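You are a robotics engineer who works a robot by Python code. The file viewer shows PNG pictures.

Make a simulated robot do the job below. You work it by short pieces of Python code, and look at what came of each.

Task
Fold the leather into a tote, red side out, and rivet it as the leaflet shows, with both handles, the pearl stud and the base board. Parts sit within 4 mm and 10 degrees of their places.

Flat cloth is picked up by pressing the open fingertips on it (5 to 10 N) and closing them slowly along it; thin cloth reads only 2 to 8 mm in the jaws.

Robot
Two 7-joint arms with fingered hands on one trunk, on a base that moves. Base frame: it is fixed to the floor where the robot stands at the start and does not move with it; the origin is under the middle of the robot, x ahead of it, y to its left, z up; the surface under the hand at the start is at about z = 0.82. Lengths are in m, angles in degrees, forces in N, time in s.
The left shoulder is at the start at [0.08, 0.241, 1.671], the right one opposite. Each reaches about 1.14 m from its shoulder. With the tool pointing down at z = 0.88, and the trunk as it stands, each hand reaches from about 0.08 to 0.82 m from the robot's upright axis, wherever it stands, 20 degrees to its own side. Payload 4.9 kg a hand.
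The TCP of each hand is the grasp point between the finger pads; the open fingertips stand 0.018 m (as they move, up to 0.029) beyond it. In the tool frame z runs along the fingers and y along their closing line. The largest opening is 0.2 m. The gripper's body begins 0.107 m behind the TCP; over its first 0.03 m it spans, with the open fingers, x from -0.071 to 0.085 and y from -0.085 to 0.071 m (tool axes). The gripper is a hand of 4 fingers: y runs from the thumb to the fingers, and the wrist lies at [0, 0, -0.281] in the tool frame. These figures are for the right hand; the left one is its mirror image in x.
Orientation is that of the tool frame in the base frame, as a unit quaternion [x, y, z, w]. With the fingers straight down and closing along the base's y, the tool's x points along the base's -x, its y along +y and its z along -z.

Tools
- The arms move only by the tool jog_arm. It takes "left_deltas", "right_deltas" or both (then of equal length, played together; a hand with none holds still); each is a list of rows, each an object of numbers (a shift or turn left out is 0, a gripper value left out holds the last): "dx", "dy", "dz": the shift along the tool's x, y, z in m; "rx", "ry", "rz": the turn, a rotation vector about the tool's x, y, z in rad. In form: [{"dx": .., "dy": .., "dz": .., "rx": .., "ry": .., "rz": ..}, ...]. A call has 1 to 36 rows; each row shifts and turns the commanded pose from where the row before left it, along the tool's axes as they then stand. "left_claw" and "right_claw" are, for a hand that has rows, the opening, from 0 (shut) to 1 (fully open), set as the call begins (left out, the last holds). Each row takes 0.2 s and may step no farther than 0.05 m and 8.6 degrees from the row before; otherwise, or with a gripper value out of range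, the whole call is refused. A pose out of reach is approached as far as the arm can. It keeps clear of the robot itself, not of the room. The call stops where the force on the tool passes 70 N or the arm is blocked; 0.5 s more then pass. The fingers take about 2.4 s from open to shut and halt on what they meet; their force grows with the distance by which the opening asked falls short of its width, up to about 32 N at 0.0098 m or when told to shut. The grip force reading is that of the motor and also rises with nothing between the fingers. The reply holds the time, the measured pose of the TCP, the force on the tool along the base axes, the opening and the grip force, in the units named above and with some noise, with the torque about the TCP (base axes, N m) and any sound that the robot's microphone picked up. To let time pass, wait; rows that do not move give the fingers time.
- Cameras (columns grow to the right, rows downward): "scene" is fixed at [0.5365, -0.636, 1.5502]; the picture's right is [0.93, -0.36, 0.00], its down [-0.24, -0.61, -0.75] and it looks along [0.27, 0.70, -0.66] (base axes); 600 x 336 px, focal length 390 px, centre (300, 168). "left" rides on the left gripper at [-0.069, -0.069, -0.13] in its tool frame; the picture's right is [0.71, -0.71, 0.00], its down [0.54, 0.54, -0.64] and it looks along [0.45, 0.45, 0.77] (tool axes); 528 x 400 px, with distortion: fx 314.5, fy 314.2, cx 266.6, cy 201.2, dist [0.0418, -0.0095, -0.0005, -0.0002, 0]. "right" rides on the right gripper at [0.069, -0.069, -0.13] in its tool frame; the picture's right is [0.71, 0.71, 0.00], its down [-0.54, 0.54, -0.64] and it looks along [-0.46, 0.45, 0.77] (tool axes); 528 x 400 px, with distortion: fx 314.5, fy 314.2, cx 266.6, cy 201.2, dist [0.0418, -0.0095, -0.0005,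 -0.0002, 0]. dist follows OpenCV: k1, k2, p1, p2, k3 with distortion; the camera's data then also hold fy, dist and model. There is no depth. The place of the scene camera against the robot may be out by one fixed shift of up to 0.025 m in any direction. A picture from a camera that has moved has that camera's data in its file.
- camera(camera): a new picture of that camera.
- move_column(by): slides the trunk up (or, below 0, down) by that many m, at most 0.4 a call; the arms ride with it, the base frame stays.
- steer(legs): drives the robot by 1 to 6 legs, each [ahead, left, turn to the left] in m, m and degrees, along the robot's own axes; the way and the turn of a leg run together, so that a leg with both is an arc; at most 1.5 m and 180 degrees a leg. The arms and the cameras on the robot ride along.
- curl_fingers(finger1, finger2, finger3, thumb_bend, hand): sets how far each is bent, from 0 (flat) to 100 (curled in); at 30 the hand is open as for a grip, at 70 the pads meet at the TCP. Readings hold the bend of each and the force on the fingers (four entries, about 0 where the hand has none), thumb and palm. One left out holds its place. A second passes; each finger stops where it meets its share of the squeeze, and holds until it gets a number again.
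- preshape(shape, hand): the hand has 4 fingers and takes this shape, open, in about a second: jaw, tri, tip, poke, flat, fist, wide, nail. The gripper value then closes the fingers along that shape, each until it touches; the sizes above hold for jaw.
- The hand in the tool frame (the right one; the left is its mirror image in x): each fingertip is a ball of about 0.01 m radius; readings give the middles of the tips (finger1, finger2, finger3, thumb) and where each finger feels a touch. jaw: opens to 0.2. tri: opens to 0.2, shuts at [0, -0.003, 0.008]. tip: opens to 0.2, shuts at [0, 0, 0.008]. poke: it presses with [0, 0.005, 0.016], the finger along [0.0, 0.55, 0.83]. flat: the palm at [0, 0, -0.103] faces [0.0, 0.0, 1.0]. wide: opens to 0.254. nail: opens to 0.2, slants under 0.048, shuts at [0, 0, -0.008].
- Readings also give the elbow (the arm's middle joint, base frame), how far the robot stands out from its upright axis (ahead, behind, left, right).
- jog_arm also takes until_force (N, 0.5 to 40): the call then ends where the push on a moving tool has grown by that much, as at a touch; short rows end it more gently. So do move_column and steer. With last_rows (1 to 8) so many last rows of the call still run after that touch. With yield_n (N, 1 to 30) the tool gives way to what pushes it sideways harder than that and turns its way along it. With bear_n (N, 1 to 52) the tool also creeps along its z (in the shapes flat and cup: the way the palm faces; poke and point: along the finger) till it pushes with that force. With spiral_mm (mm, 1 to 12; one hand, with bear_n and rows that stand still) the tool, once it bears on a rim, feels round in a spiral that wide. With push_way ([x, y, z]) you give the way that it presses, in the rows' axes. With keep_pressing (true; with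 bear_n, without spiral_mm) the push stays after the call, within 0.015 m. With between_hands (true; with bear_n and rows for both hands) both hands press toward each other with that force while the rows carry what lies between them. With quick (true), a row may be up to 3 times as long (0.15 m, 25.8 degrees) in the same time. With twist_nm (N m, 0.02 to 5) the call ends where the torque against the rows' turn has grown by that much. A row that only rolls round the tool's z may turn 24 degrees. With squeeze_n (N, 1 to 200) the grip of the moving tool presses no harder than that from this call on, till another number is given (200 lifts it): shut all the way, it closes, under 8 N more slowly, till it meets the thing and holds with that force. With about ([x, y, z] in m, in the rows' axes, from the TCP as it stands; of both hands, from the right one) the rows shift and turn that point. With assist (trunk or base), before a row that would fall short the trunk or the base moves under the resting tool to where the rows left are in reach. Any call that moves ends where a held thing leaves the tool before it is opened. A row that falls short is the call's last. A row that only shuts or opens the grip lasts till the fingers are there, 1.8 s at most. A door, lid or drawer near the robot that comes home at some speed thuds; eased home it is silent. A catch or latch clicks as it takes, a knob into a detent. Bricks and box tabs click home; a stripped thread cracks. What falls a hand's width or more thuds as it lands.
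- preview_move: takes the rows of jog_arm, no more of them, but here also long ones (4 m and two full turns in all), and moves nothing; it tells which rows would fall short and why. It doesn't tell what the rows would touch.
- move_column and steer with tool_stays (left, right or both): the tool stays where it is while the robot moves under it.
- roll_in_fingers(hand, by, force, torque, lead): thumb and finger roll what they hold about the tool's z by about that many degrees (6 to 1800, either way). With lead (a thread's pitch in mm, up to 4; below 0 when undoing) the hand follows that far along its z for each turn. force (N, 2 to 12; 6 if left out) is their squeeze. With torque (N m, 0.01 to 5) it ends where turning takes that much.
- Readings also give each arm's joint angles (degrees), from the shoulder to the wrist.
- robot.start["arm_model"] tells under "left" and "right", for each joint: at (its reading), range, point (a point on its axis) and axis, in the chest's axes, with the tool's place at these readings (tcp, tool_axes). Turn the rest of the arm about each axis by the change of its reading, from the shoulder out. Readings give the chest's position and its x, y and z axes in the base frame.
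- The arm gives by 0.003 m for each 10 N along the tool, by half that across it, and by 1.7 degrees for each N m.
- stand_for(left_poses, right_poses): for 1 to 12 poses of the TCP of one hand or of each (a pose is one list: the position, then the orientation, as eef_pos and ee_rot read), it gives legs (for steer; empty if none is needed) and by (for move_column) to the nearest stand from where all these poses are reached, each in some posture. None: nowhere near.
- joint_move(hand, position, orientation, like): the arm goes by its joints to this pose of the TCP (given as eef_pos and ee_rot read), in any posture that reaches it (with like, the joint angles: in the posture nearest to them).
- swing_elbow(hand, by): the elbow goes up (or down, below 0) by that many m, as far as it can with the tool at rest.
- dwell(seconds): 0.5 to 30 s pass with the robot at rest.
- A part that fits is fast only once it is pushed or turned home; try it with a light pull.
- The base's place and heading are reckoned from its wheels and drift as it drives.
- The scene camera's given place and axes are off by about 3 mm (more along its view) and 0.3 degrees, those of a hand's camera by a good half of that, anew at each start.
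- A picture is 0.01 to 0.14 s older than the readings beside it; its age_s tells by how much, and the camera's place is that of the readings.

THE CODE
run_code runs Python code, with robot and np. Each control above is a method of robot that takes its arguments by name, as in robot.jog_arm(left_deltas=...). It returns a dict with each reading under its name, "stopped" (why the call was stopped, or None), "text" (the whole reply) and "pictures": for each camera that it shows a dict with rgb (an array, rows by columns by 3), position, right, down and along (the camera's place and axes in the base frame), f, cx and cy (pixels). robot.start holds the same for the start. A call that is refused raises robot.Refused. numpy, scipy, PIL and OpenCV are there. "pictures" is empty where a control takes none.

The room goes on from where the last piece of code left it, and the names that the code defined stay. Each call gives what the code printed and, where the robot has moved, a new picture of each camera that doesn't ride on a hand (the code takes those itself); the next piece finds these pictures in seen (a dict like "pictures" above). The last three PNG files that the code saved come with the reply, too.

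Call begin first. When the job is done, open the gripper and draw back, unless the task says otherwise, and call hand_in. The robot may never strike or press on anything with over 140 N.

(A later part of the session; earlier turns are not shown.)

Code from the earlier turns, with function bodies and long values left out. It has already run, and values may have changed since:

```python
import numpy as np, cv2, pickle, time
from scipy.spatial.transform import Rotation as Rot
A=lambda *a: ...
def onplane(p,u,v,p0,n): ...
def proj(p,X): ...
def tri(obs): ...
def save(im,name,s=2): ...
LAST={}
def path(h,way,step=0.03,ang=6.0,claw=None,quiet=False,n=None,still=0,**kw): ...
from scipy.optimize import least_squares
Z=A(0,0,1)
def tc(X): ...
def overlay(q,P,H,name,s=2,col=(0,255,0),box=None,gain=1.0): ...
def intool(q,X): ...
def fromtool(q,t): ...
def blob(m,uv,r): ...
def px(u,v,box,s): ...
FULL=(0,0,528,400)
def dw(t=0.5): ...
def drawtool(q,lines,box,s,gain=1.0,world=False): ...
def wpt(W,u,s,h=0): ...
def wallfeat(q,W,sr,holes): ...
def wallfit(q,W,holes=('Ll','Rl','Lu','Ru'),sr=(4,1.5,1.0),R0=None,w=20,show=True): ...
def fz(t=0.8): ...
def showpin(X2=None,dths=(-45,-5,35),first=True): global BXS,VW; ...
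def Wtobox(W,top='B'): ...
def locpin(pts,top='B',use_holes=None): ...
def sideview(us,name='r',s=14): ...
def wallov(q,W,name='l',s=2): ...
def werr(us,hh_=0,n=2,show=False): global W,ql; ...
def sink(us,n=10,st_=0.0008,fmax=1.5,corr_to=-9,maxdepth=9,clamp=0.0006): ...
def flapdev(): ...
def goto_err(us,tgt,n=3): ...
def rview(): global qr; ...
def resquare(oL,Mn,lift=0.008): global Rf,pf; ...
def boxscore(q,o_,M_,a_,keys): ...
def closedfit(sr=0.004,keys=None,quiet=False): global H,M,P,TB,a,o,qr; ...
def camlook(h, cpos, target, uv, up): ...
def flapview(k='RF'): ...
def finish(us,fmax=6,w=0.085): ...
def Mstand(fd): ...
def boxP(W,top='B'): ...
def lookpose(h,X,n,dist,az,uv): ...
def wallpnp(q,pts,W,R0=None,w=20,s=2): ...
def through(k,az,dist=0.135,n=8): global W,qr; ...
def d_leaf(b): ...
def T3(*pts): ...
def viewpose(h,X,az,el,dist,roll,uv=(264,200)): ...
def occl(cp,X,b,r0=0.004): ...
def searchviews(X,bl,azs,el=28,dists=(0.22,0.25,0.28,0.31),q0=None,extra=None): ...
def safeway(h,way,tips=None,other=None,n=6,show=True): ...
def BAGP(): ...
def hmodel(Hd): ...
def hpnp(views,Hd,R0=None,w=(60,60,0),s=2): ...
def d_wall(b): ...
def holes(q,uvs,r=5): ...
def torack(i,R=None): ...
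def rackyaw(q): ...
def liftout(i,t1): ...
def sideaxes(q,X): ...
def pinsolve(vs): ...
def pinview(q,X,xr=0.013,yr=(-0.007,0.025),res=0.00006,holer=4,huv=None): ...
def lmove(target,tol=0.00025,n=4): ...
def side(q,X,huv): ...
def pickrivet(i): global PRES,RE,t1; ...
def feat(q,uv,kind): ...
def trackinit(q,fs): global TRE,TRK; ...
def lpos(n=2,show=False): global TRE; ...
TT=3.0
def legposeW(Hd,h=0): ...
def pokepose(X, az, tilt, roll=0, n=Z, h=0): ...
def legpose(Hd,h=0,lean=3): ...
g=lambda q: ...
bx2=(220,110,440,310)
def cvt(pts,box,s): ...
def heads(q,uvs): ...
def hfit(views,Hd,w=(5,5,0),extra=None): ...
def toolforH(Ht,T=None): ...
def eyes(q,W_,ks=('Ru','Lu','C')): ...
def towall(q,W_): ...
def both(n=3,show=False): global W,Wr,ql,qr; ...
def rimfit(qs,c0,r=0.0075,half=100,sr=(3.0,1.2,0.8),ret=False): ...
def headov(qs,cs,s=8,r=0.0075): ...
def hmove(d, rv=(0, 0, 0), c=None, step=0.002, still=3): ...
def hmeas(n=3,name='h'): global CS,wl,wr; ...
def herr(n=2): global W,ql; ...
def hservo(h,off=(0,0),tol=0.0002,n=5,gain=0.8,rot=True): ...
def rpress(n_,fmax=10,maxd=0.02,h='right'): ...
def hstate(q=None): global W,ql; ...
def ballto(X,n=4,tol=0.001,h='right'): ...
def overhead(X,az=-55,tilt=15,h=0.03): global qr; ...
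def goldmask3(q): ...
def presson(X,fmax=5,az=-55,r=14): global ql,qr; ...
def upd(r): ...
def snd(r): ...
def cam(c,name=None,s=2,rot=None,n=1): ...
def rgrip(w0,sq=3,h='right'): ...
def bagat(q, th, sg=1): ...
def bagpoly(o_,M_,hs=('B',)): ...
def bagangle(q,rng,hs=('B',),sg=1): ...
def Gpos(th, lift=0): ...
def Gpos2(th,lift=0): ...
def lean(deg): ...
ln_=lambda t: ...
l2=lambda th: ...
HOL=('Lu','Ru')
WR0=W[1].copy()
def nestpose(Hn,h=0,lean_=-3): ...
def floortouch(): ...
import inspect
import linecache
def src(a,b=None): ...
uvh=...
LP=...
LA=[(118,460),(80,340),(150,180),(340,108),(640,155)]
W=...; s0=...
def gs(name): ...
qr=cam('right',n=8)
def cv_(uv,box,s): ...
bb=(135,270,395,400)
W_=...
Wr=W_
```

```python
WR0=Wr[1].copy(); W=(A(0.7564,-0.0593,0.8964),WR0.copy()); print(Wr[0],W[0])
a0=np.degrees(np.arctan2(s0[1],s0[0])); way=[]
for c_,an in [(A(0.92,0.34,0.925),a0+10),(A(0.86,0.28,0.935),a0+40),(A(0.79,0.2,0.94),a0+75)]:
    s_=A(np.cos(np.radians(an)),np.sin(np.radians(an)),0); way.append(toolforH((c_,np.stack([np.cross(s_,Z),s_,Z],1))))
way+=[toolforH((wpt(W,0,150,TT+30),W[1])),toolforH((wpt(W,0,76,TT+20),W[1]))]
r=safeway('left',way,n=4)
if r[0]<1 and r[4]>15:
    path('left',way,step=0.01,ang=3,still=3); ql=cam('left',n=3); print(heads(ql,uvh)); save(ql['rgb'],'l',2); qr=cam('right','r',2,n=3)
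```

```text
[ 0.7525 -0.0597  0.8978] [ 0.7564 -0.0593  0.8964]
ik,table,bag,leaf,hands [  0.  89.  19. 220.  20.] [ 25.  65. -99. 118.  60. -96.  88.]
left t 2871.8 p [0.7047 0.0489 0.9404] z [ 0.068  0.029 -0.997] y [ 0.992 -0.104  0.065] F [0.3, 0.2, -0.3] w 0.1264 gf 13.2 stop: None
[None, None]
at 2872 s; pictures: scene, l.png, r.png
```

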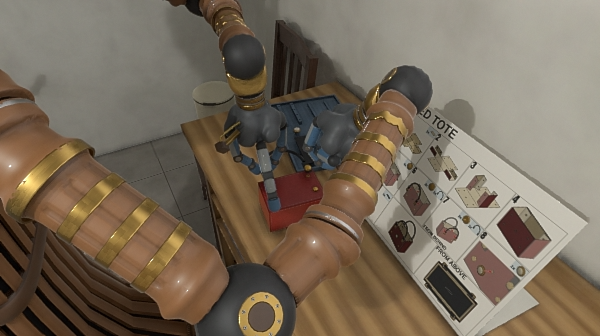

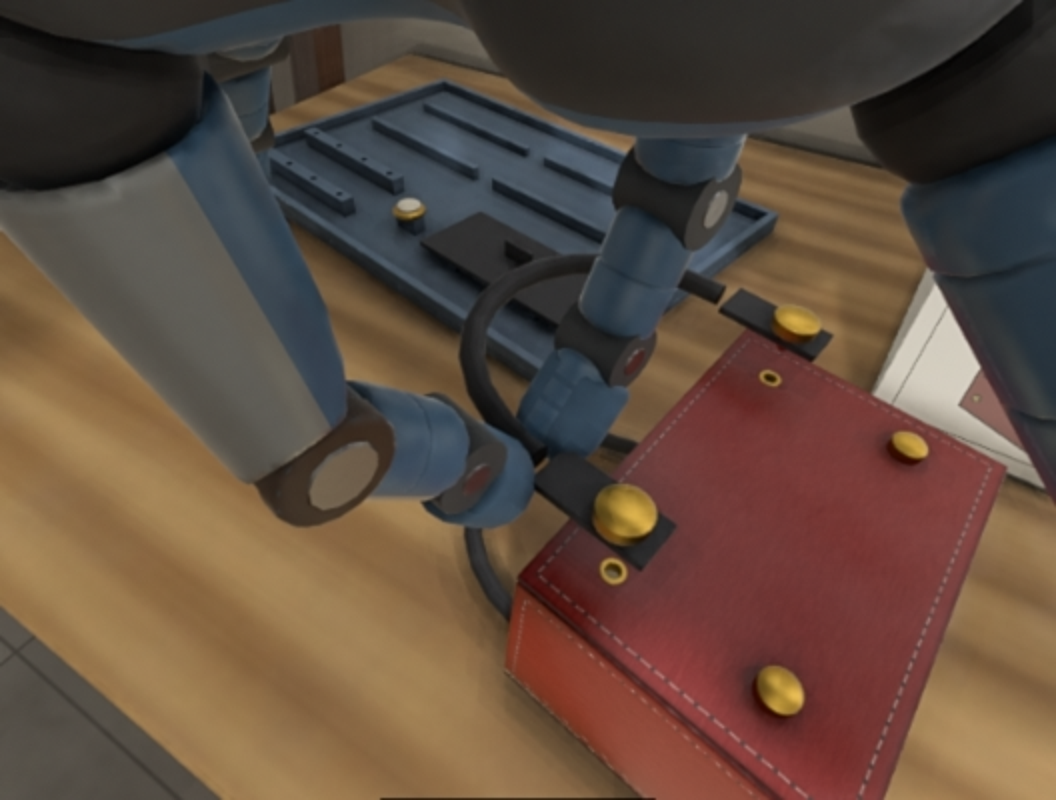

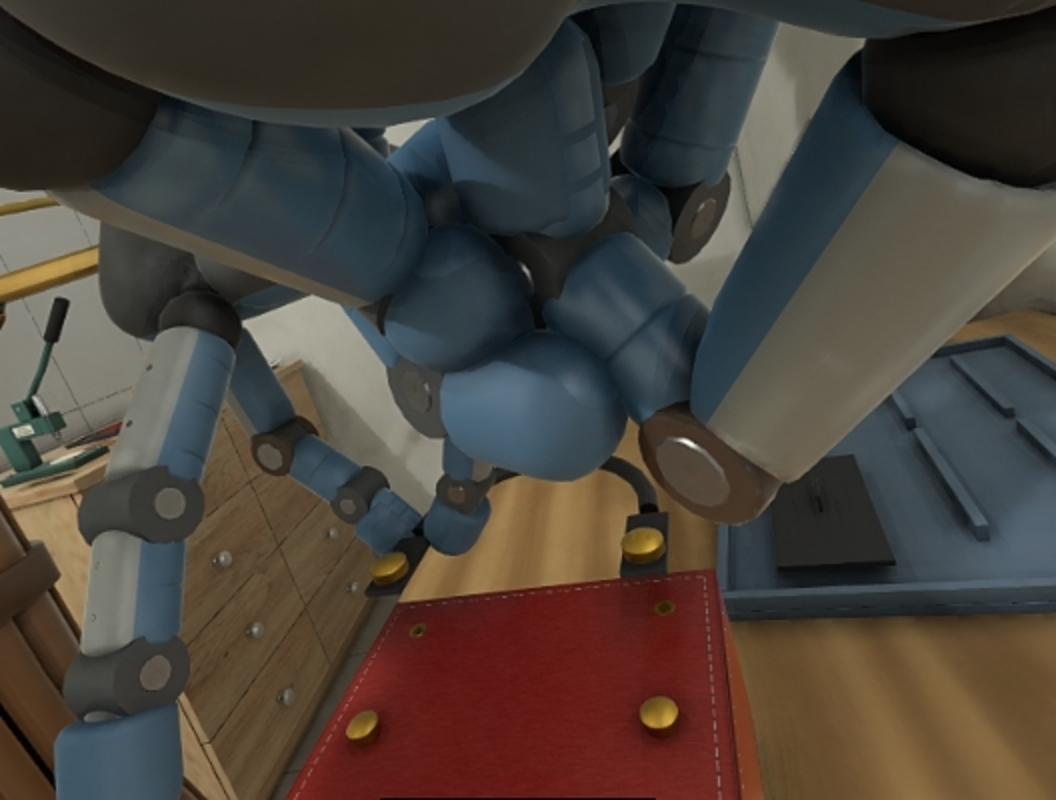

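```python
W=wallpnp(ql,{'Ru':(613,571),'Lu':(769,378),(-66,91):(540,574),(66,4):(993,467)},W,WR0,w=40); HOLL=('Ru','Lu')
def both(n=3,show=False):
    global ql,qr,W,Wr
    ql=cam('left',n=n); qr=cam('right',n=n); W=wallfit(ql,W,HOLL,sr=(3,1.0),R0=WR0,w=30,show=show); Wr=wallfit(qr,Wr,(),sr=(2,1.0),R0=WR0,w=100,show=show)
    return towall(ql,W),towall(qr,Wr)
wl,wr=both(4,True); HOLL=(); save(np.vstack([eyes(ql,W,('Ru','Lu')),eyes(qr,Wr,('Ru','Lu'))]),'h2',1)
CS=[tri([(wl,*px(*a_,FULL,2)),(wr,*px(*b_,FULL,2))]) for a_,b_ in [((626,511),(389,566)),((798,321),(643,542))]]; print(CS); CS=[c[0] for c in CS]
CS=[rimfit([wl,wr],c) for c in CS]; print(CS); CS=[c[0] for c in CS]; save(headov([wl,wr],CS),'h',1)
```

```text
res [ 0.5 -0.1  0.9  0.3 -0.7  0.1 -0.4 -0.3]
wall [-76.7 136.6  76.1] n [ 0.001 -0.085  0.996] segs 42 holes ['Ru'] med 0.04 p90 0.08
wall [-77.1 134.1  76.5] n [-0.001 -0.085  0.996] segs 27 holes [] med 0.07 p90 0.23
Ru [-0.   -0.17  0.  ] 0.47
Lu [-1.35 -0.24 -0.  ] 0.28
Ru [-1.11  0.99  0.  ] 0.19
Lu [ 0.2  -1.35 -0.  ] 0.19
[(array([-0.0524,  0.0783,  0.031 ]), [array([-0.1, -0.4]), array([-0.1,  0.2])]), (array([0.0502, 0.077 , 0.0279]), [array([-0. , -0.4]), array([-0.1,  0.4])])]
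[(array([-0.0529,  0.0784,  0.032 ]), 46, np.float64(0.21810886994509027)), (array([0.0497, 0.0774, 0.0287]), 41, np.float64(0.2000328253094456))]
at 2872 s; pictures: h2.png, h.png
```

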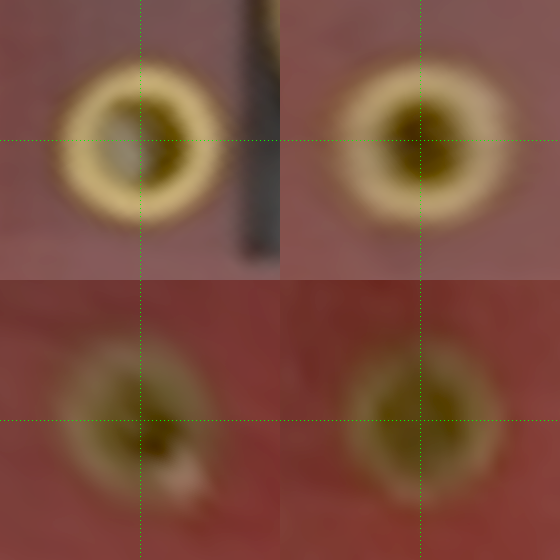

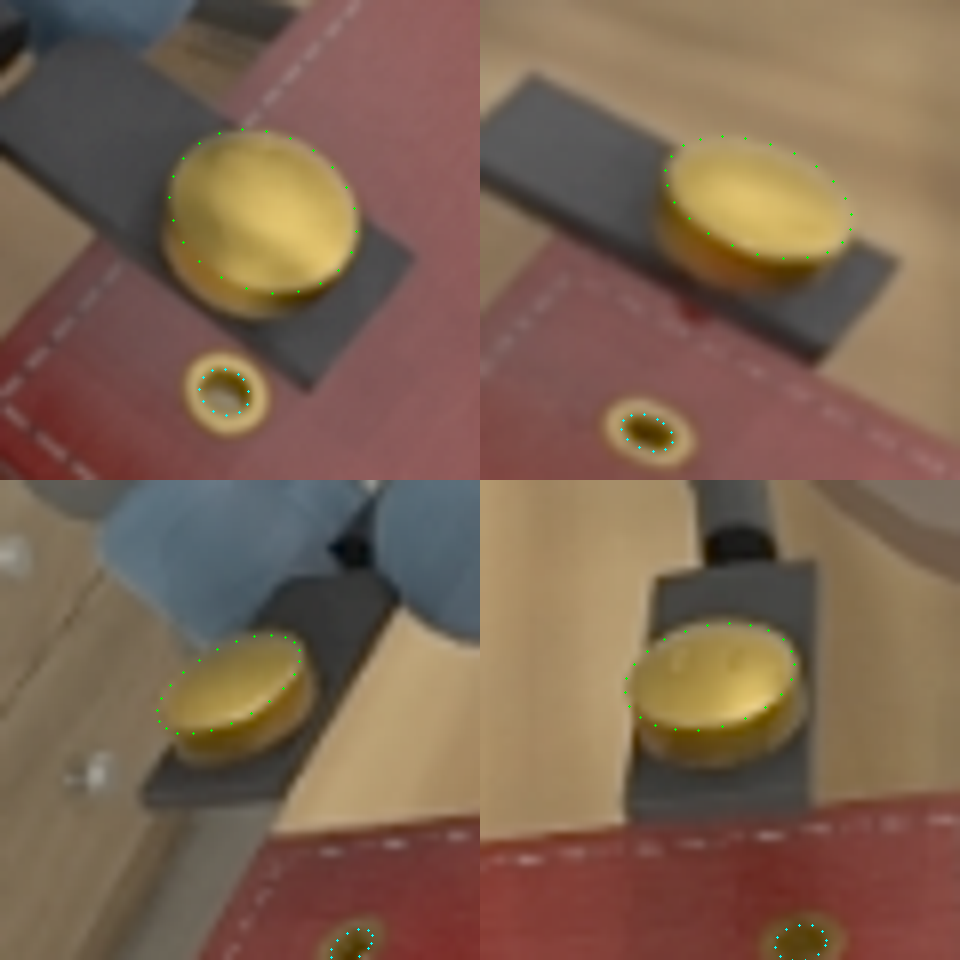

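```python
Hw=hfit([(wl,LP,LA,bx2,5),(wr,{(59,24):(667,513),(43,24):(628,517),(43,-11):(620,572),(59,-11):(666,572)},[(612,463),(632,474),(645,494)],FULL,2)],((CS[0]+CS[1])/2-Z*0.0045,np.eye(3)),w=(1,1,1),extra=lambda Hn:np.r_[(wpt(Hn,-51,0,4.5)-CS[0])*700,(wpt(Hn,51,0,4.5)-CS[1])*1400])
overlay(wr,*hmodel(Hw),'r',4,box=(150,200,400,340)); print(Rot.from_matrix(Hw[1]).as_rotvec())
```

```text
res [-3.  -0.9  1.2  0.2  1.4  0.7 -0.8  0.7 -0.3  0.5  0.8  0.1  1.5  1.1 -0.8 -1.3 -0.7  0.2  1.   1.2 -1.1 -0.1 -0.9 -0.3  0.9  0.4 -1.  -0.2 -0.7 -1.5 -0.
  0.  -0.   0.8 -0.1 -0.6  0.6 -0.7  0.1] 
o [-0.0009  0.0775  0.0255] u [ 1.    -0.013 -0.024] s [ 0.013  1.    -0.011] n [0.024 0.011 1.   ]
[-0.0112  0.0244 -0.0128]
at 2872 s; pictures: r.png
```

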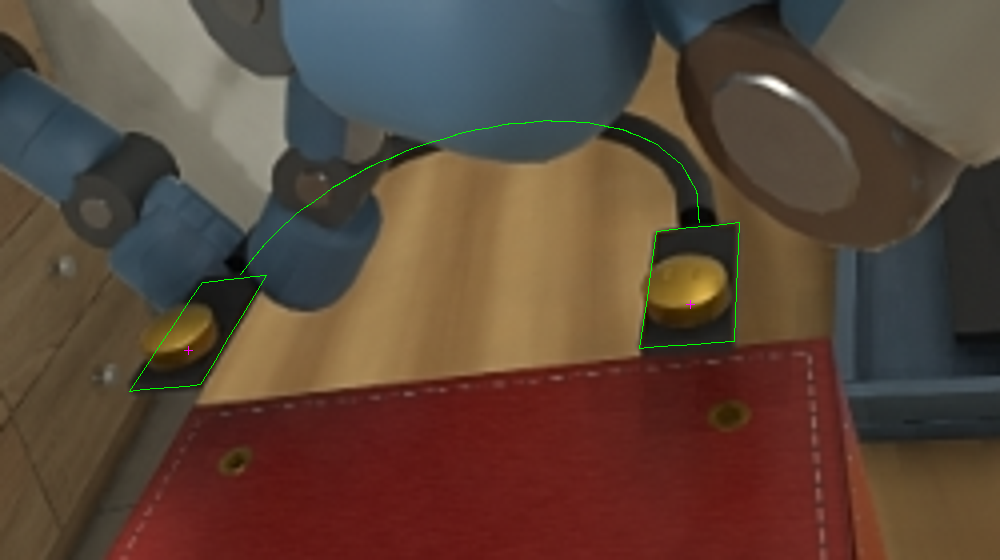

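```python
CT=[intool(ql,W[0]+W[1]@c) for c in CS]
hmove(A(0.0015,-0.0018,-0.011),(0.011,-0.028,0.011)); hmeas(4)
```

```text
R [-1.52 -1.68 20.09] L [-0.86 -1.39 19.26] [(49, 0.13), (36, 0.2)] F [-0.1, 0.3, -1.0]
at 2874 s; pictures: scene, h.png
```

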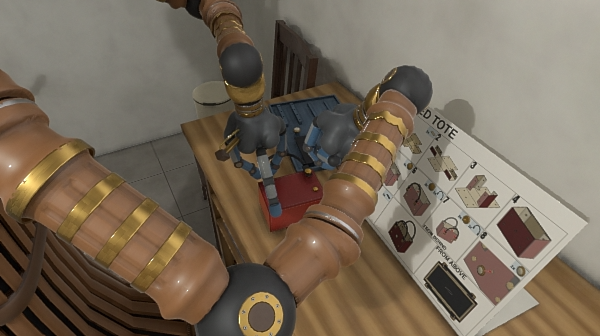

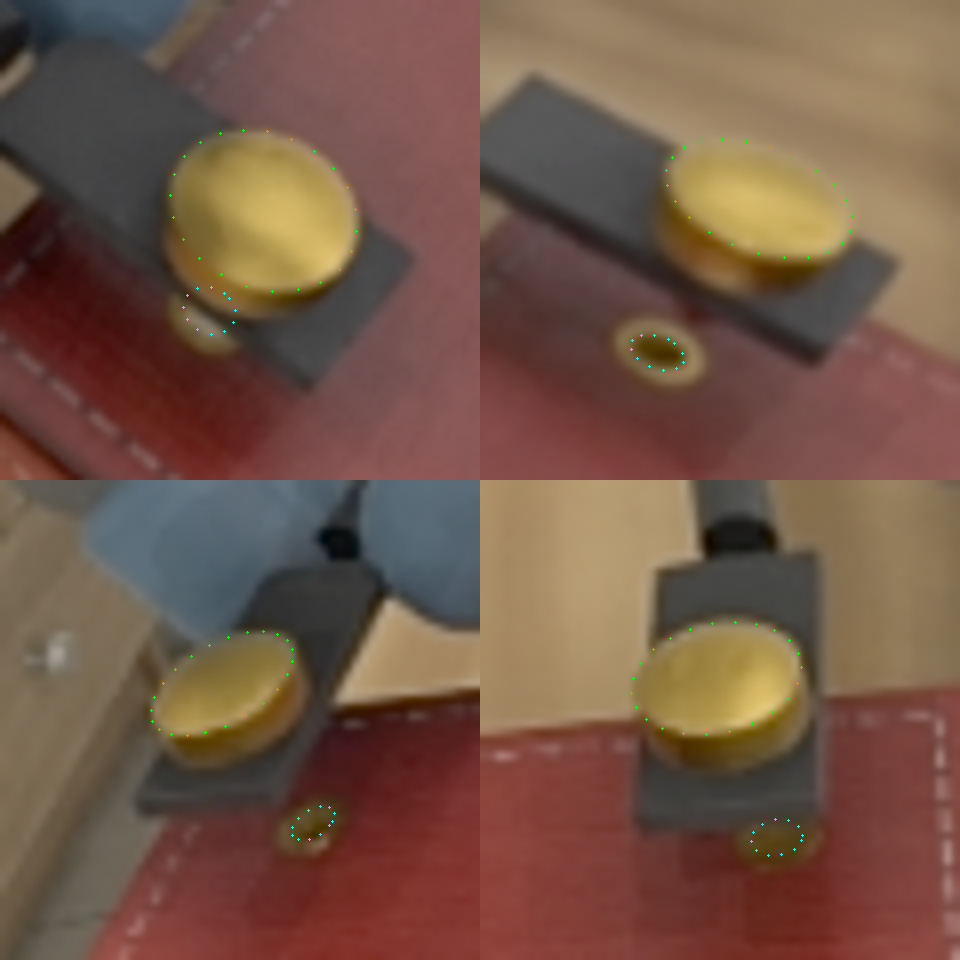

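```python
CT=[intool(ql,W[0]+W[1]@c) for c in CS]
hservo(17); hmeas(5)
```

```text
h 17 R [ 0.41  0.09 16.44] L [ 1.07  0.33 15.54] 5 [0.9, -0.3, 0.0]
R [ 0.48  0.14 16.37] L [ 1.08  0.44 15.38] [(46, 0.11), (34, 0.22)] F [0.9, -0.3, 0.0]
at 2881 s; pictures: scene, h.png
```

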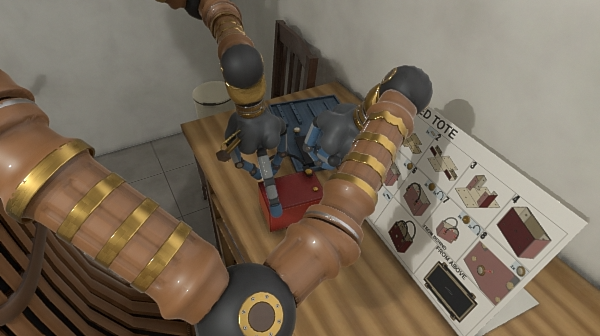

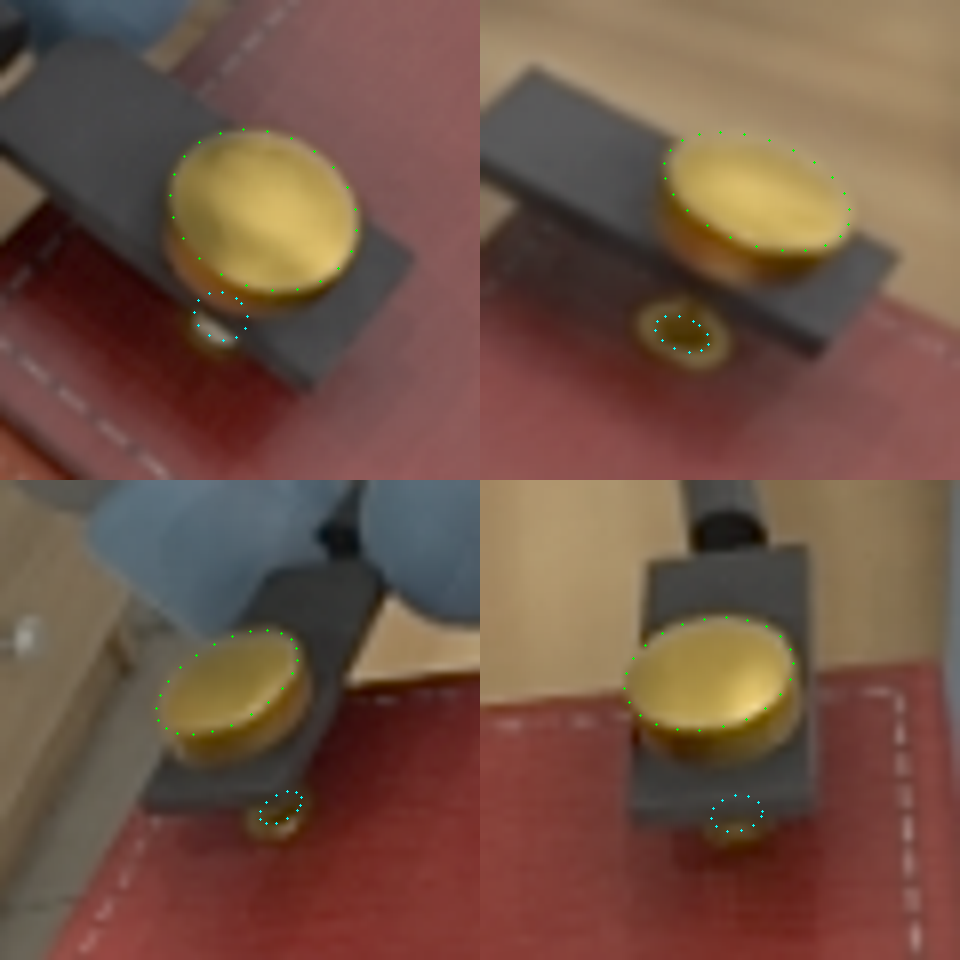

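```python
WrF=(A(0.7525,-0.0597,0.8978),WR0.copy()); print((Wr[0]-WrF[0])*1000)
qr=cam('right',n=8); ql=cam('left',n=6); W=wallfit(ql,W,(),sr=(2,1.0),R0=WR0,w=30)
save(np.vstack([np.hstack([eyes(qr,WrF,('Ru','Lu')),eyes(qr,Wr,('Ru','Lu'))]),np.hstack([eyes(ql,W,('Ru','Lu'))]*2)]),'h2',1.3)
wl,wr=towall(ql,W),towall(qr,WrF); R_=[rimfit([wl,wr],c) for c in CS]; print([np.round((x[0]-A(u,0.076,0))*1000,2) for x,u in zip(R_,(-0.051,0.051))],[x[1:] for x in R_]); wallov(qr,WrF,'r')
```

```text
[ 0.3459  0.3388 -1.7481]
wall [-78.  137.6  76.4] n [ 0.    -0.084  0.996] segs 40 holes [] med 0.01 p90 0.06
Ru [ 1.01 -1.5   0.  ] 0.12
Lu [ 1.2 -2.2  0. ] 0
Ru [ 1.4 -2.2  0. ] 0
Lu [ 0.2 -2.2  0. ] 0
Ru [ 2.2  2.2 -0. ] 0
Lu [1.66 0.29 0.  ] 0.37
[array([ 1.28,  0.3 , 15.12]), array([ 1.48,  0.17, 14.11])] [(45, np.float64(0.1897856966431155)), (37, np.float64(0.17369684790865908))]
at 2881 s; pictures: h2.png, r.png
```

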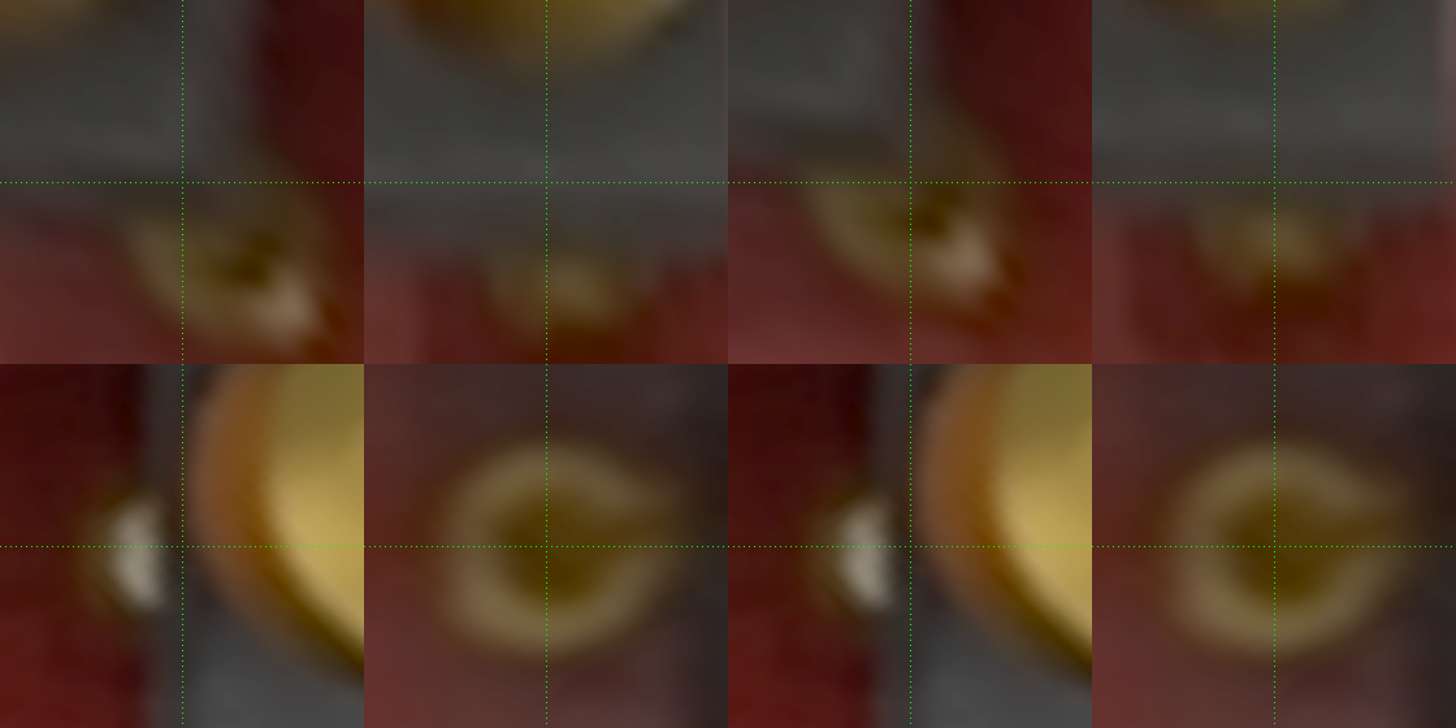

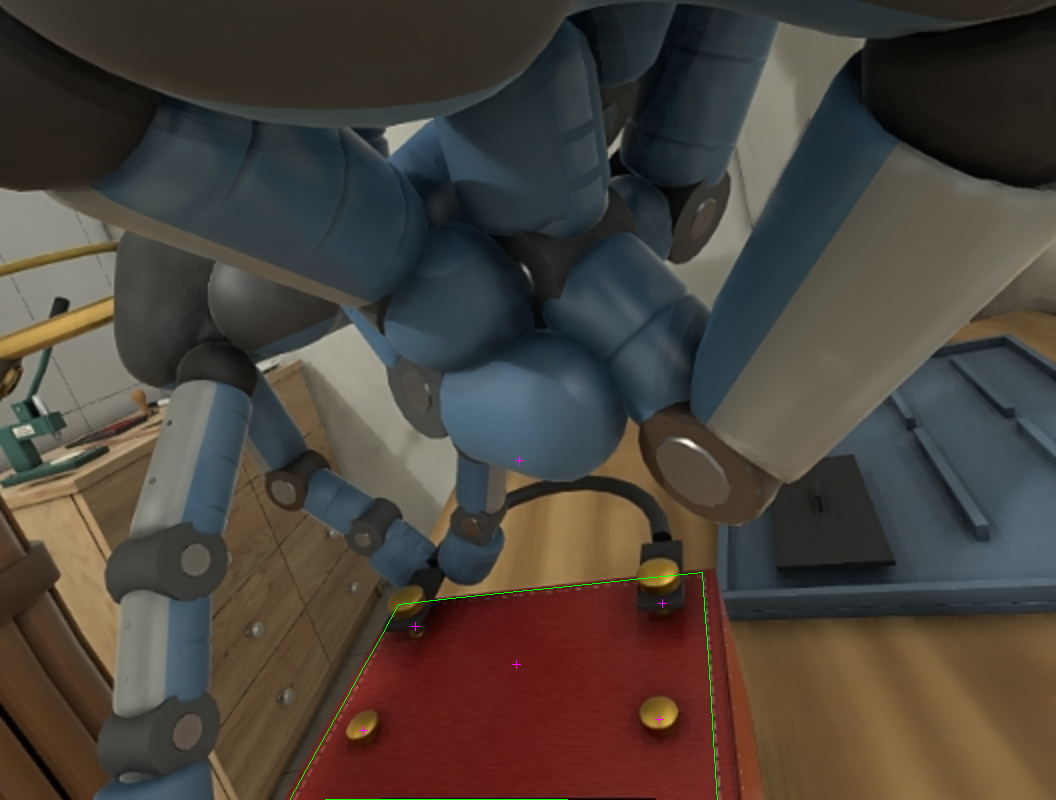

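```python
hmove(A(0,0.001,0.007),step=0.002); dw(0.5)
qref=cam('right',n=10); ql=cam('left',n=6); W=wallfit(ql,W,(),sr=(3,1.0),R0=WR0,w=30)
bb=(135,270,395,400); save(drawtool(qref,[],bb,5,1.9),'r',1); gs('wallfeat'); gs('blob'); gs('goldmask3')
```

```text
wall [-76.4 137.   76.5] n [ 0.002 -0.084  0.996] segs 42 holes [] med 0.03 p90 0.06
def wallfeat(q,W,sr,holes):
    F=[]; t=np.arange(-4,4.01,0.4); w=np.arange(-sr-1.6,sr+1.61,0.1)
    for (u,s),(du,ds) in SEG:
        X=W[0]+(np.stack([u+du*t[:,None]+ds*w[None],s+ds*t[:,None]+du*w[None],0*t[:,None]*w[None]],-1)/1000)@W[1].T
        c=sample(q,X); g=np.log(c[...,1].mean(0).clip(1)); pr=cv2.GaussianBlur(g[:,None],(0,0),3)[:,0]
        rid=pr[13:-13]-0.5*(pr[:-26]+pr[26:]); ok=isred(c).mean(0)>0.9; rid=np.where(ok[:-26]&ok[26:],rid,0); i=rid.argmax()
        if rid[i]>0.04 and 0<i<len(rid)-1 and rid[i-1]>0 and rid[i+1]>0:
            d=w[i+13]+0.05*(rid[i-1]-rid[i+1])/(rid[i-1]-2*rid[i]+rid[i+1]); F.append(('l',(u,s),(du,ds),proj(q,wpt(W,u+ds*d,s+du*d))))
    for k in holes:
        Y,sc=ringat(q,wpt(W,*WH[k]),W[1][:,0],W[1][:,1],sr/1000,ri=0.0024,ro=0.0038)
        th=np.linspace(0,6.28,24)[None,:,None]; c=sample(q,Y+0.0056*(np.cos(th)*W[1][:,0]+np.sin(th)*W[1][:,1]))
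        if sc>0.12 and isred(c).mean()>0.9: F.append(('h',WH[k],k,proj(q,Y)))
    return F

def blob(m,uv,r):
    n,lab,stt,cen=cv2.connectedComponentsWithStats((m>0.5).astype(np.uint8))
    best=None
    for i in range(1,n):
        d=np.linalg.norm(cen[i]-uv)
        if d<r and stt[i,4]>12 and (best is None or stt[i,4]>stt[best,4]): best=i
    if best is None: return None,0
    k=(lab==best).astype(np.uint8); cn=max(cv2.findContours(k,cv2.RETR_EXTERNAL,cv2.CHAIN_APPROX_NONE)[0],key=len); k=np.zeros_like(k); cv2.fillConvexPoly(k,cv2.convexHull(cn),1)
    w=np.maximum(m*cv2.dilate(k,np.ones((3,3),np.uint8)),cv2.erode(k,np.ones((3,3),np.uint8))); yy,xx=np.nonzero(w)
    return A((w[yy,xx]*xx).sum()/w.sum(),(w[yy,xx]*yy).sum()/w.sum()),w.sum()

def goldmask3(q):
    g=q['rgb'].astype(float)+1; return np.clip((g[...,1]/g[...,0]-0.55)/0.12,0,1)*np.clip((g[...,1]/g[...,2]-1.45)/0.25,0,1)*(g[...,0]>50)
at 2884 s; pictures: scene, r.png
```

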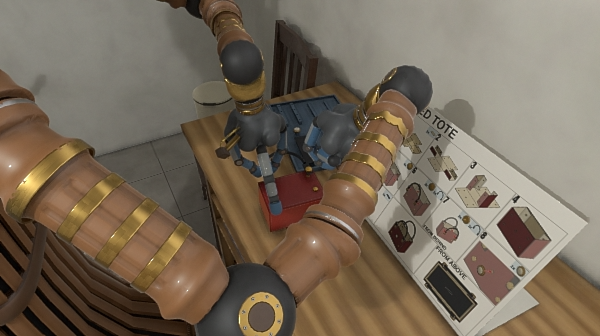

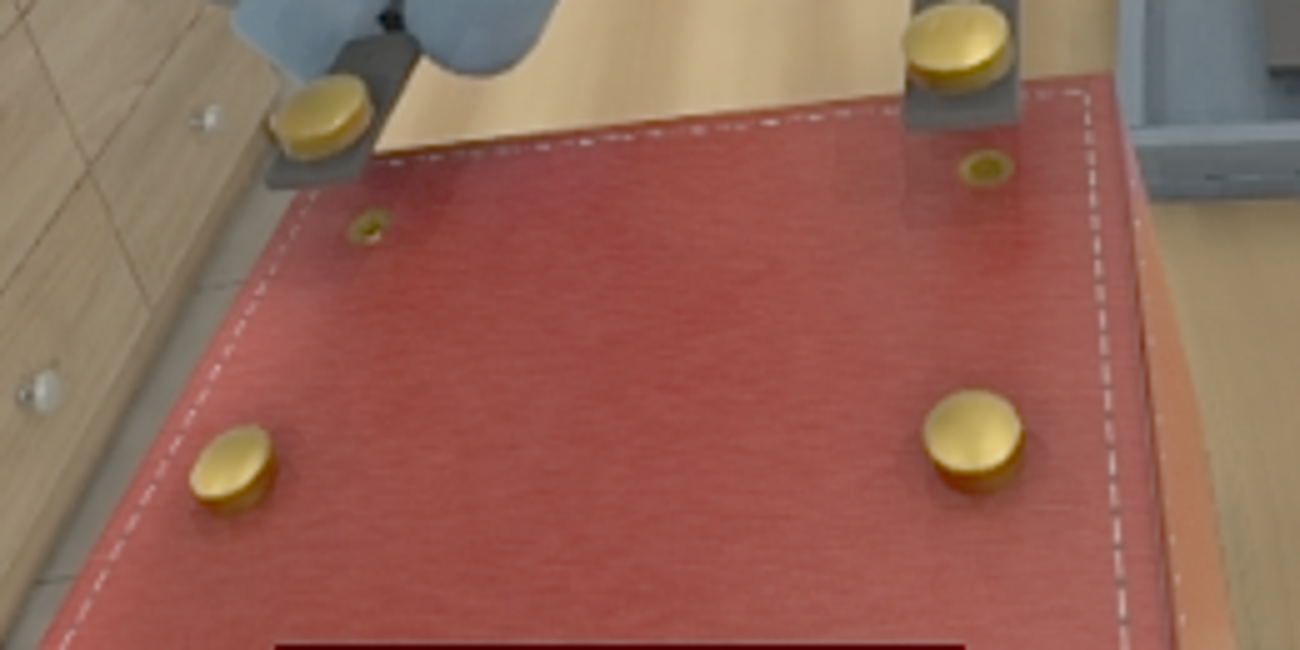

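```python
Wr=wallpnp(qref,{'Ru':cv_((369,227),bb,5),'Lu':cv_((986,168),bb,5),(66,91):cv_((1087,92),bb,5)},Wr,WR0,w=200)
def wallfit2(q,W_,pts,wp=2,w=100,sr=(1.5,1.0)):
    for s_ in sr:
        F=wallfeat(q,W_,s_,())
        def mk(y): return W_[0]+y[:3],Rot.from_rotvec(y[3:]).as_matrix()@W_[1]
        def f(y):
            Wn=mk(y); r=[]
            for t,(u,s),d,uv in F:
                e=(onplane(q,*uv,Wn[0],Wn[1][:,2])-wpt(Wn,u,s))@Wn[1]*1000; r+=[e[0]*d[1]+e[1]*d[0]]
            for X,uv in pts: r+=list((proj(q,wpt(Wn,*X))-uv)*wp)
            return np.r_[r,Rot.from_matrix(Wn[1]@WR0.T).as_rotvec()*w]
        r=least_squares(f,np.zeros(6),x_scale=[.001]*3+[.01]*3,loss='soft_l1',f_scale=0.5); W_=mk(r.x)
    return W_,r.fun,F
Wr,rs,F_=wallfit2(qref,Wr,[((-51,76),px(369,227,bb,5)),((51,76),px(986,168,bb,5))]); print([(x[1],round(float(e),2)) for x,e in zip(F_,rs)],np.round(rs[-7:],2))
save(np.vstack([eyes(qref,Wr,('Ru','Lu')),eyes(ql,W,('Ru','Lu'))]),'h2',1.3)
wl,wr=towall(ql,W),towall(qref,Wr); c0=[(fromtool(ql,t)-W[0])@W[1] for t in CT]; R_=[rimfit([wl,wr],c) for c in c0]; print([np.round((x[0]-A(u,0.076,0))*1000,2) for x,u in zip(R_,(-0.051,0.051))],[x[1:] for x in R_],[np.round((x[0]-c)*1000,2) for x,c in zip(R_,c0)])
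```

```text
res [ 0.  -0.2 -0.1  0.4  0.  -0.3]
[((-24, 91), 0.08), ((8, 91), -0.17), ((32, 91), 0.23), ((-66, 13), -0.05), ((-66, 21), -0.1), ((-66, 29), -0.06), ((-66, 37), -0.03), ((-66, 45), -0.02), ((-66, 53), 0.01), ((-66, 61), -0.02), ((-66, 69), 0.08), ((-66, 77), 0.14), ((66, 13), -0.04), ((66, 21), -0.05), ((66, 29), -0.06), ((66, 37), -0.01), ((66, 45), -0.05), ((66, 53), -0.11), ((66, 61), -0.09), ((66, 69), -0.16), ((66, 77), -0.11)] [-0.01 -0.22 -0.3   0.11 -0.14 -0.39  0.02]
Ru [-0.87  0.77  0.  ] 0.19
Lu [-0.77  0.61  0.  ] 0.22
Ru [-0.25 -0.3  -0.  ] 0.49
Lu [ 0.04 -0.18 -0.  ] 0.28
[array([-0.11,  0.37, 24.45]), array([ 0.79,  0.66, 23.15])] [(42, np.float64(0.18197765805112998)), (42, np.float64(0.1897146816768097))] [array([-0.29, -0.06,  0.35]), array([-0.06,  0.  , -0.09])]
at 2884 s; pictures: h2.png
```

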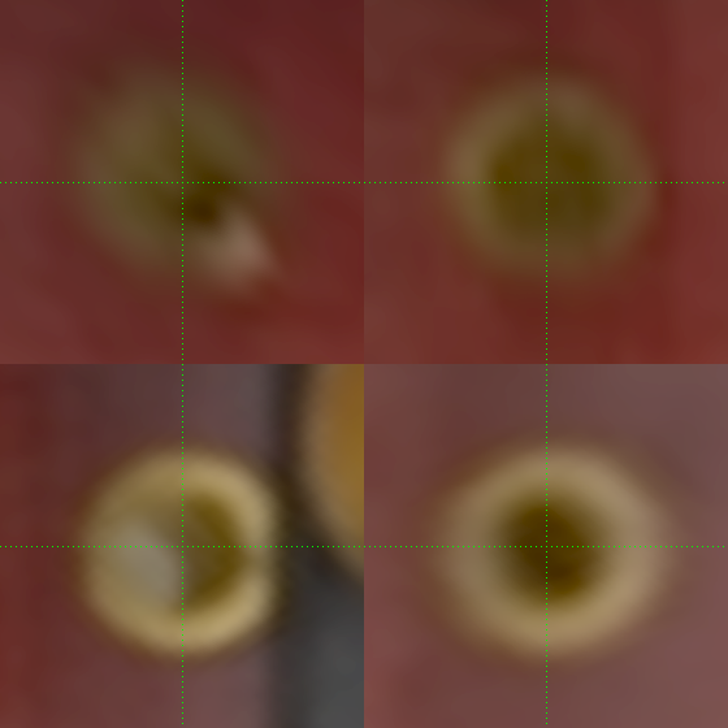

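```python
CS=[x[0] for x in R_]; CT=[intool(ql,W[0]+W[1]@c) for c in CS]
def smalluv(q,W_): 
    m=goldmask3(q); return [blob(m,proj(q,wpt(W_,u,28,4)),10)[0] for u in (-51,51)]
SMP=[tuple((onplane(qref,*uv,wpt(Wr,0,0,4),Wr[1][:,2])-Wr[0])@Wr[1]*1000) for uv in smalluv(qref,Wr)]; print(SMP)
def both(n=3,show=False):
    global ql,qr,W,Wr
    ql=cam('left',n=n); qr=cam('right',n=n); W=wallfit(ql,W,HOLL,sr=(3,1.0),R0=WR0,w=30,show=show)
    pts=list(zip(SMP,smalluv(qr,Wr))); Wr,_,_=wallfit2(qr,Wr,pts,wp=5,w=300,sr=(2.5,1.0))
    return towall(ql,W),towall(qr,Wr)
hmove(A(-0.0003,-0.0006,-0.005),(0,-0.011,-0.002),step=0.0015)
hservo(16.5,off=(0,-0.15),n=4,gain=0.7); hmeas(5)
```

```text
[(np.float64(-50.97817891245433), np.float64(28.48327891472192), np.float64(4.000000000000007)), (np.float64(51.09717499525557), np.float64(28.413860837000257), np.float64(4.000000000000024))]
h 16.5 R [-0.54  0.13 16.65] L [ 0.36 -0.32 16.67] 2 [0.4, 0.5, 0.3]
R [ 0.04  0.27 16.1 ] L [ 0.54 -0.38 16.61] [(47, 0.21), (42, 0.18)] F [0.4, 0.5, 0.3]
at 2889 s; pictures: scene, h.png
```

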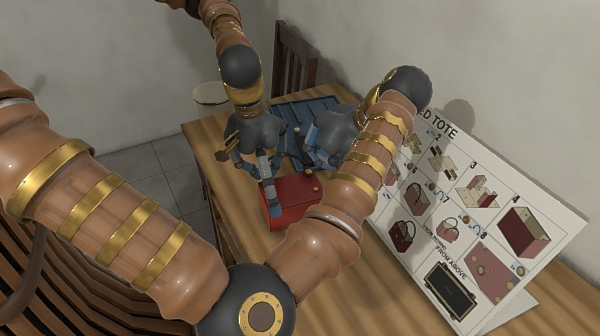

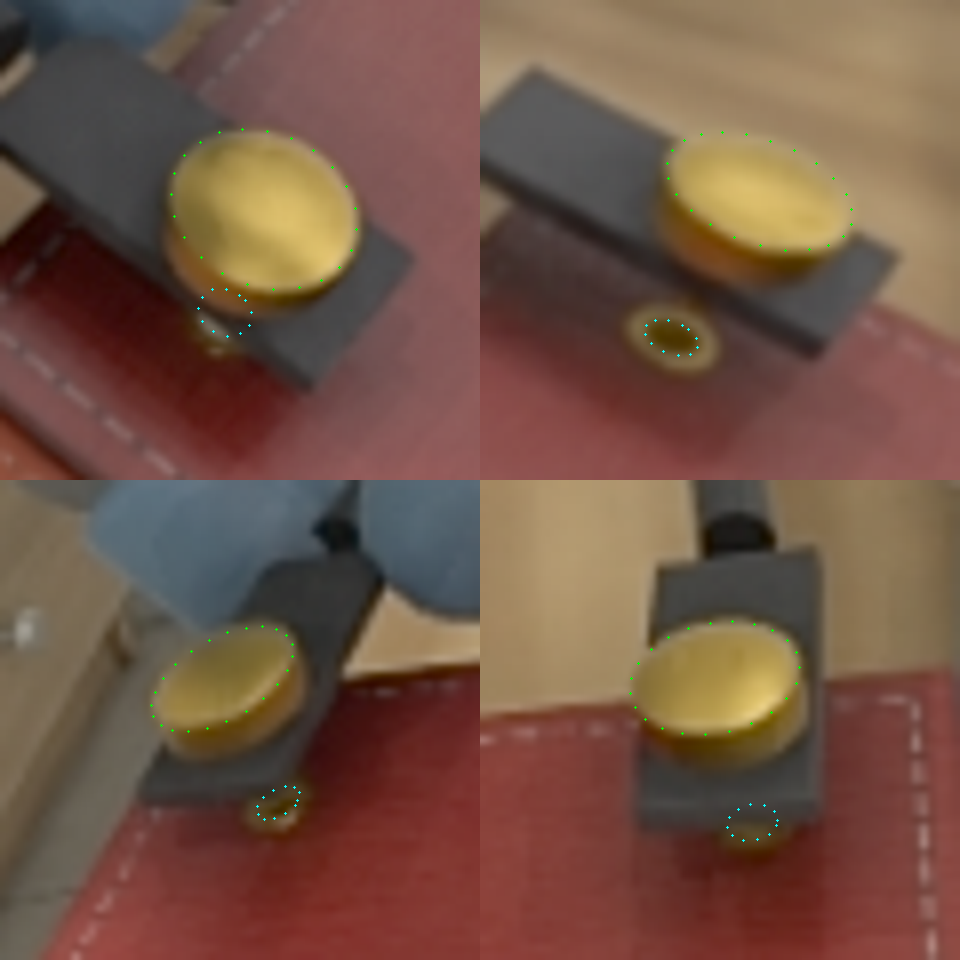

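```python
CT=[0.5*(t+intool(ql,W[0]+W[1]@c)) for t,c in zip(CT,CS)]
o_=(0,-0.1)
hservo(15.3,off=o_,n=4,gain=0.7); hservo(14.2,off=o_,n=2,gain=0.7); hservo(13,off=o_,n=1); hservo(12,off=o_,n=1); hmeas(4)
```

```text
h 15.3 R [-0.07 -0.47 15.43] L [ 0.64 -0.17 15.5 ] 4 [0.2, 0.0, 0.4]
h 14.2 R [-0.19 -0.62 14.29] L [ 0.51 -0.3  14.35] 2 [0.0, -0.6, -0.5]
h 13 R [-1.52  1.32 13.17] L [-0.82  0.76 13.17] 1 [0.3, 0.7, -0.1]
h 12 R [-0.49  0.94 12.36] L [ 0.21  0.99 12.68] 1 [0.2, 0.0, 0.0]
R [ 0.6   0.5  11.92] L [ 0.29  0.89 12.72] [(42, 0.13), (34, 0.15)] F [0.2, 0.0, 0.0]
at 2900 s; pictures: scene, h.png
```

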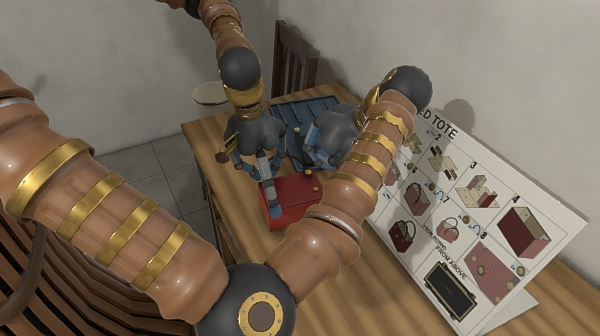

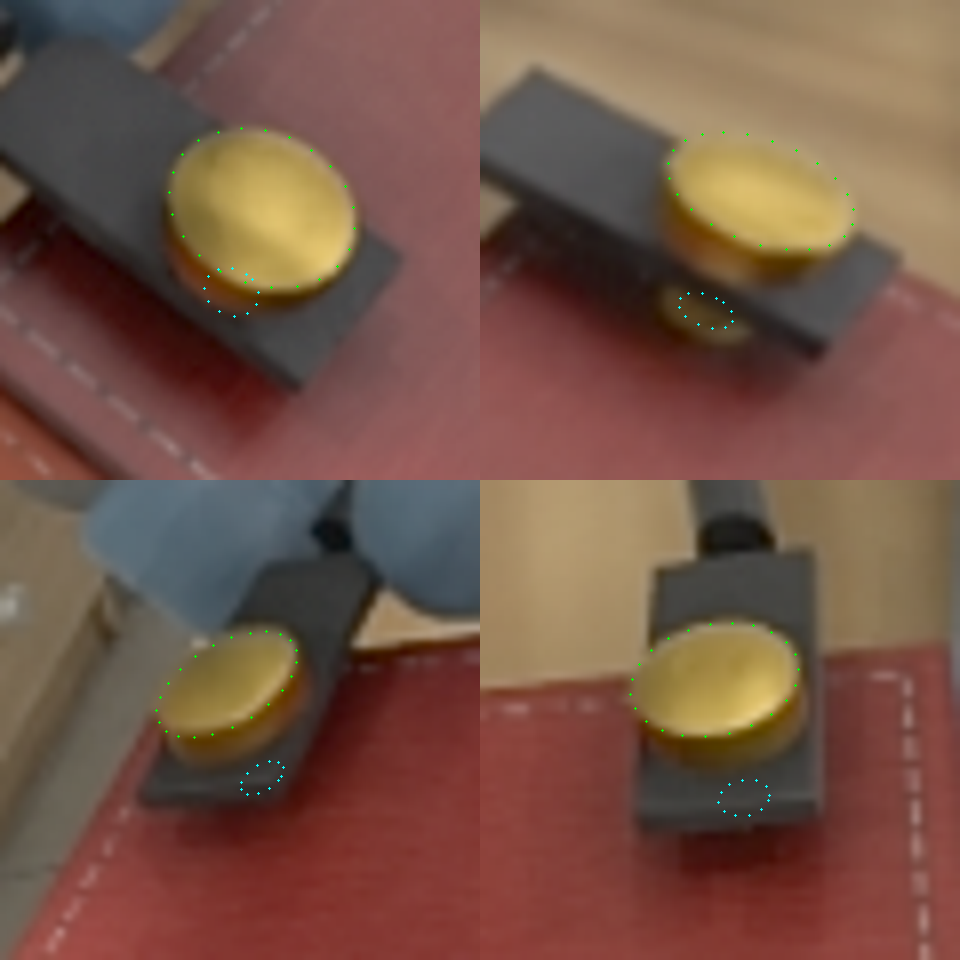

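```python
for h_ in (11.0,9.6):
    hservo(h_,off=o_,n=1,gain=0.75,rot=False); hmeas(3)
```

```text
h 11.0 R [-0.48 -1.31 11.63] L [ 0.23 -1.23 11.97] 1 [0.5, 0.2, -0.3]
R [ 0.47 -0.75 11.3 ] L [ 0.33 -0.6  11.68] [(48, 0.19), (39, 0.21)] F [0.5, 0.2, -0.3]
h 9.6 R [ 0.17 -1.27  9.16] L [ 0.87 -1.28  9.47] 1 [-0.8, 0.7, 0.2]
R [ 0.57 -0.81  9.08] L [ 0.62 -0.78  9.81] [(50, 0.11), (41, 0.23)] F [-0.8, 0.7, 0.2]
at 2903 s; pictures: scene, h.png
```

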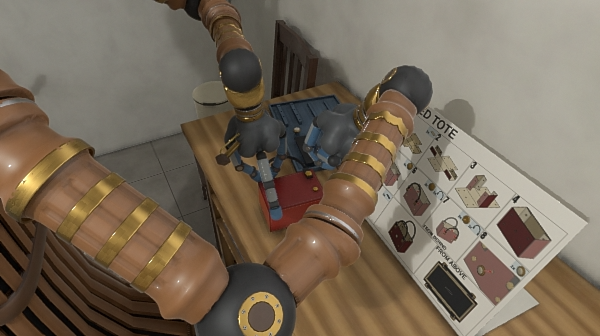

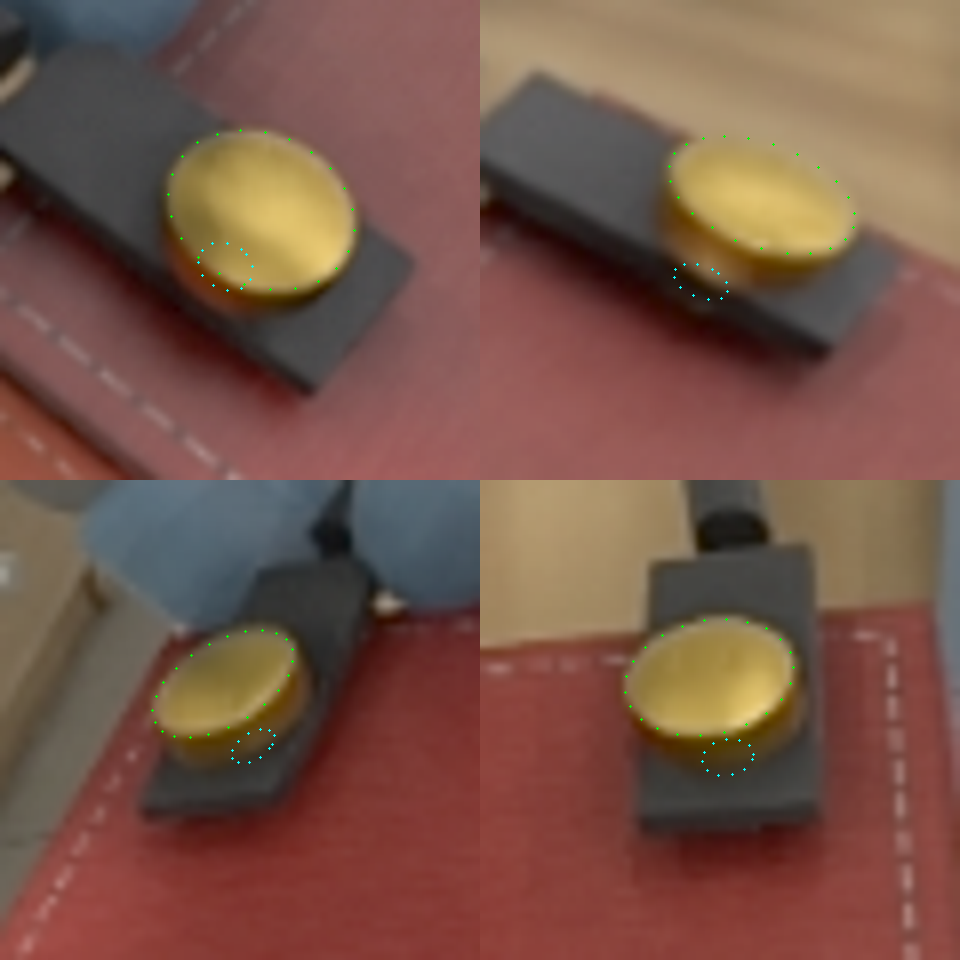

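```python
for h_ in (8.7,7.9):
    hservo(h_,off=(0.0,0.0),n=2,gain=0.6,rot=False); hmeas(3); print(LAST['left_finger forces'],tc(W[0]))
```

```text
h 8.7 R [-0.75  0.35  8.6 ] L [-0.04  0.3   8.88] 2 [1.0, 0.3, -1.1]
R [0.19 0.26 8.44] L [-0.39  0.37  8.75] [(50, 0.18), (46, 0.15)] F [1.0, 0.3, -1.1]
[0.1, 13.4, 0.1, 0.0, 12.7, 0.0] [-78.5 136.3  76.7]
h 7.9 R [-0.13  0.37  8.13] L [0.58 0.32 8.43] 2 [-1.2, -0.2, -0.3]
R [ 0.54 -0.17  8.18] L [ 0.01 -0.    8.22] [(50, 0.18), (46, 0.17)] F [-1.2, -0.2, -0.3]
[0.0, 13.2, 0.0, 0.1, 12.8, 0.0] [-76.7 137.3  77.6]
at 2908 s; pictures: scene, h.png
```

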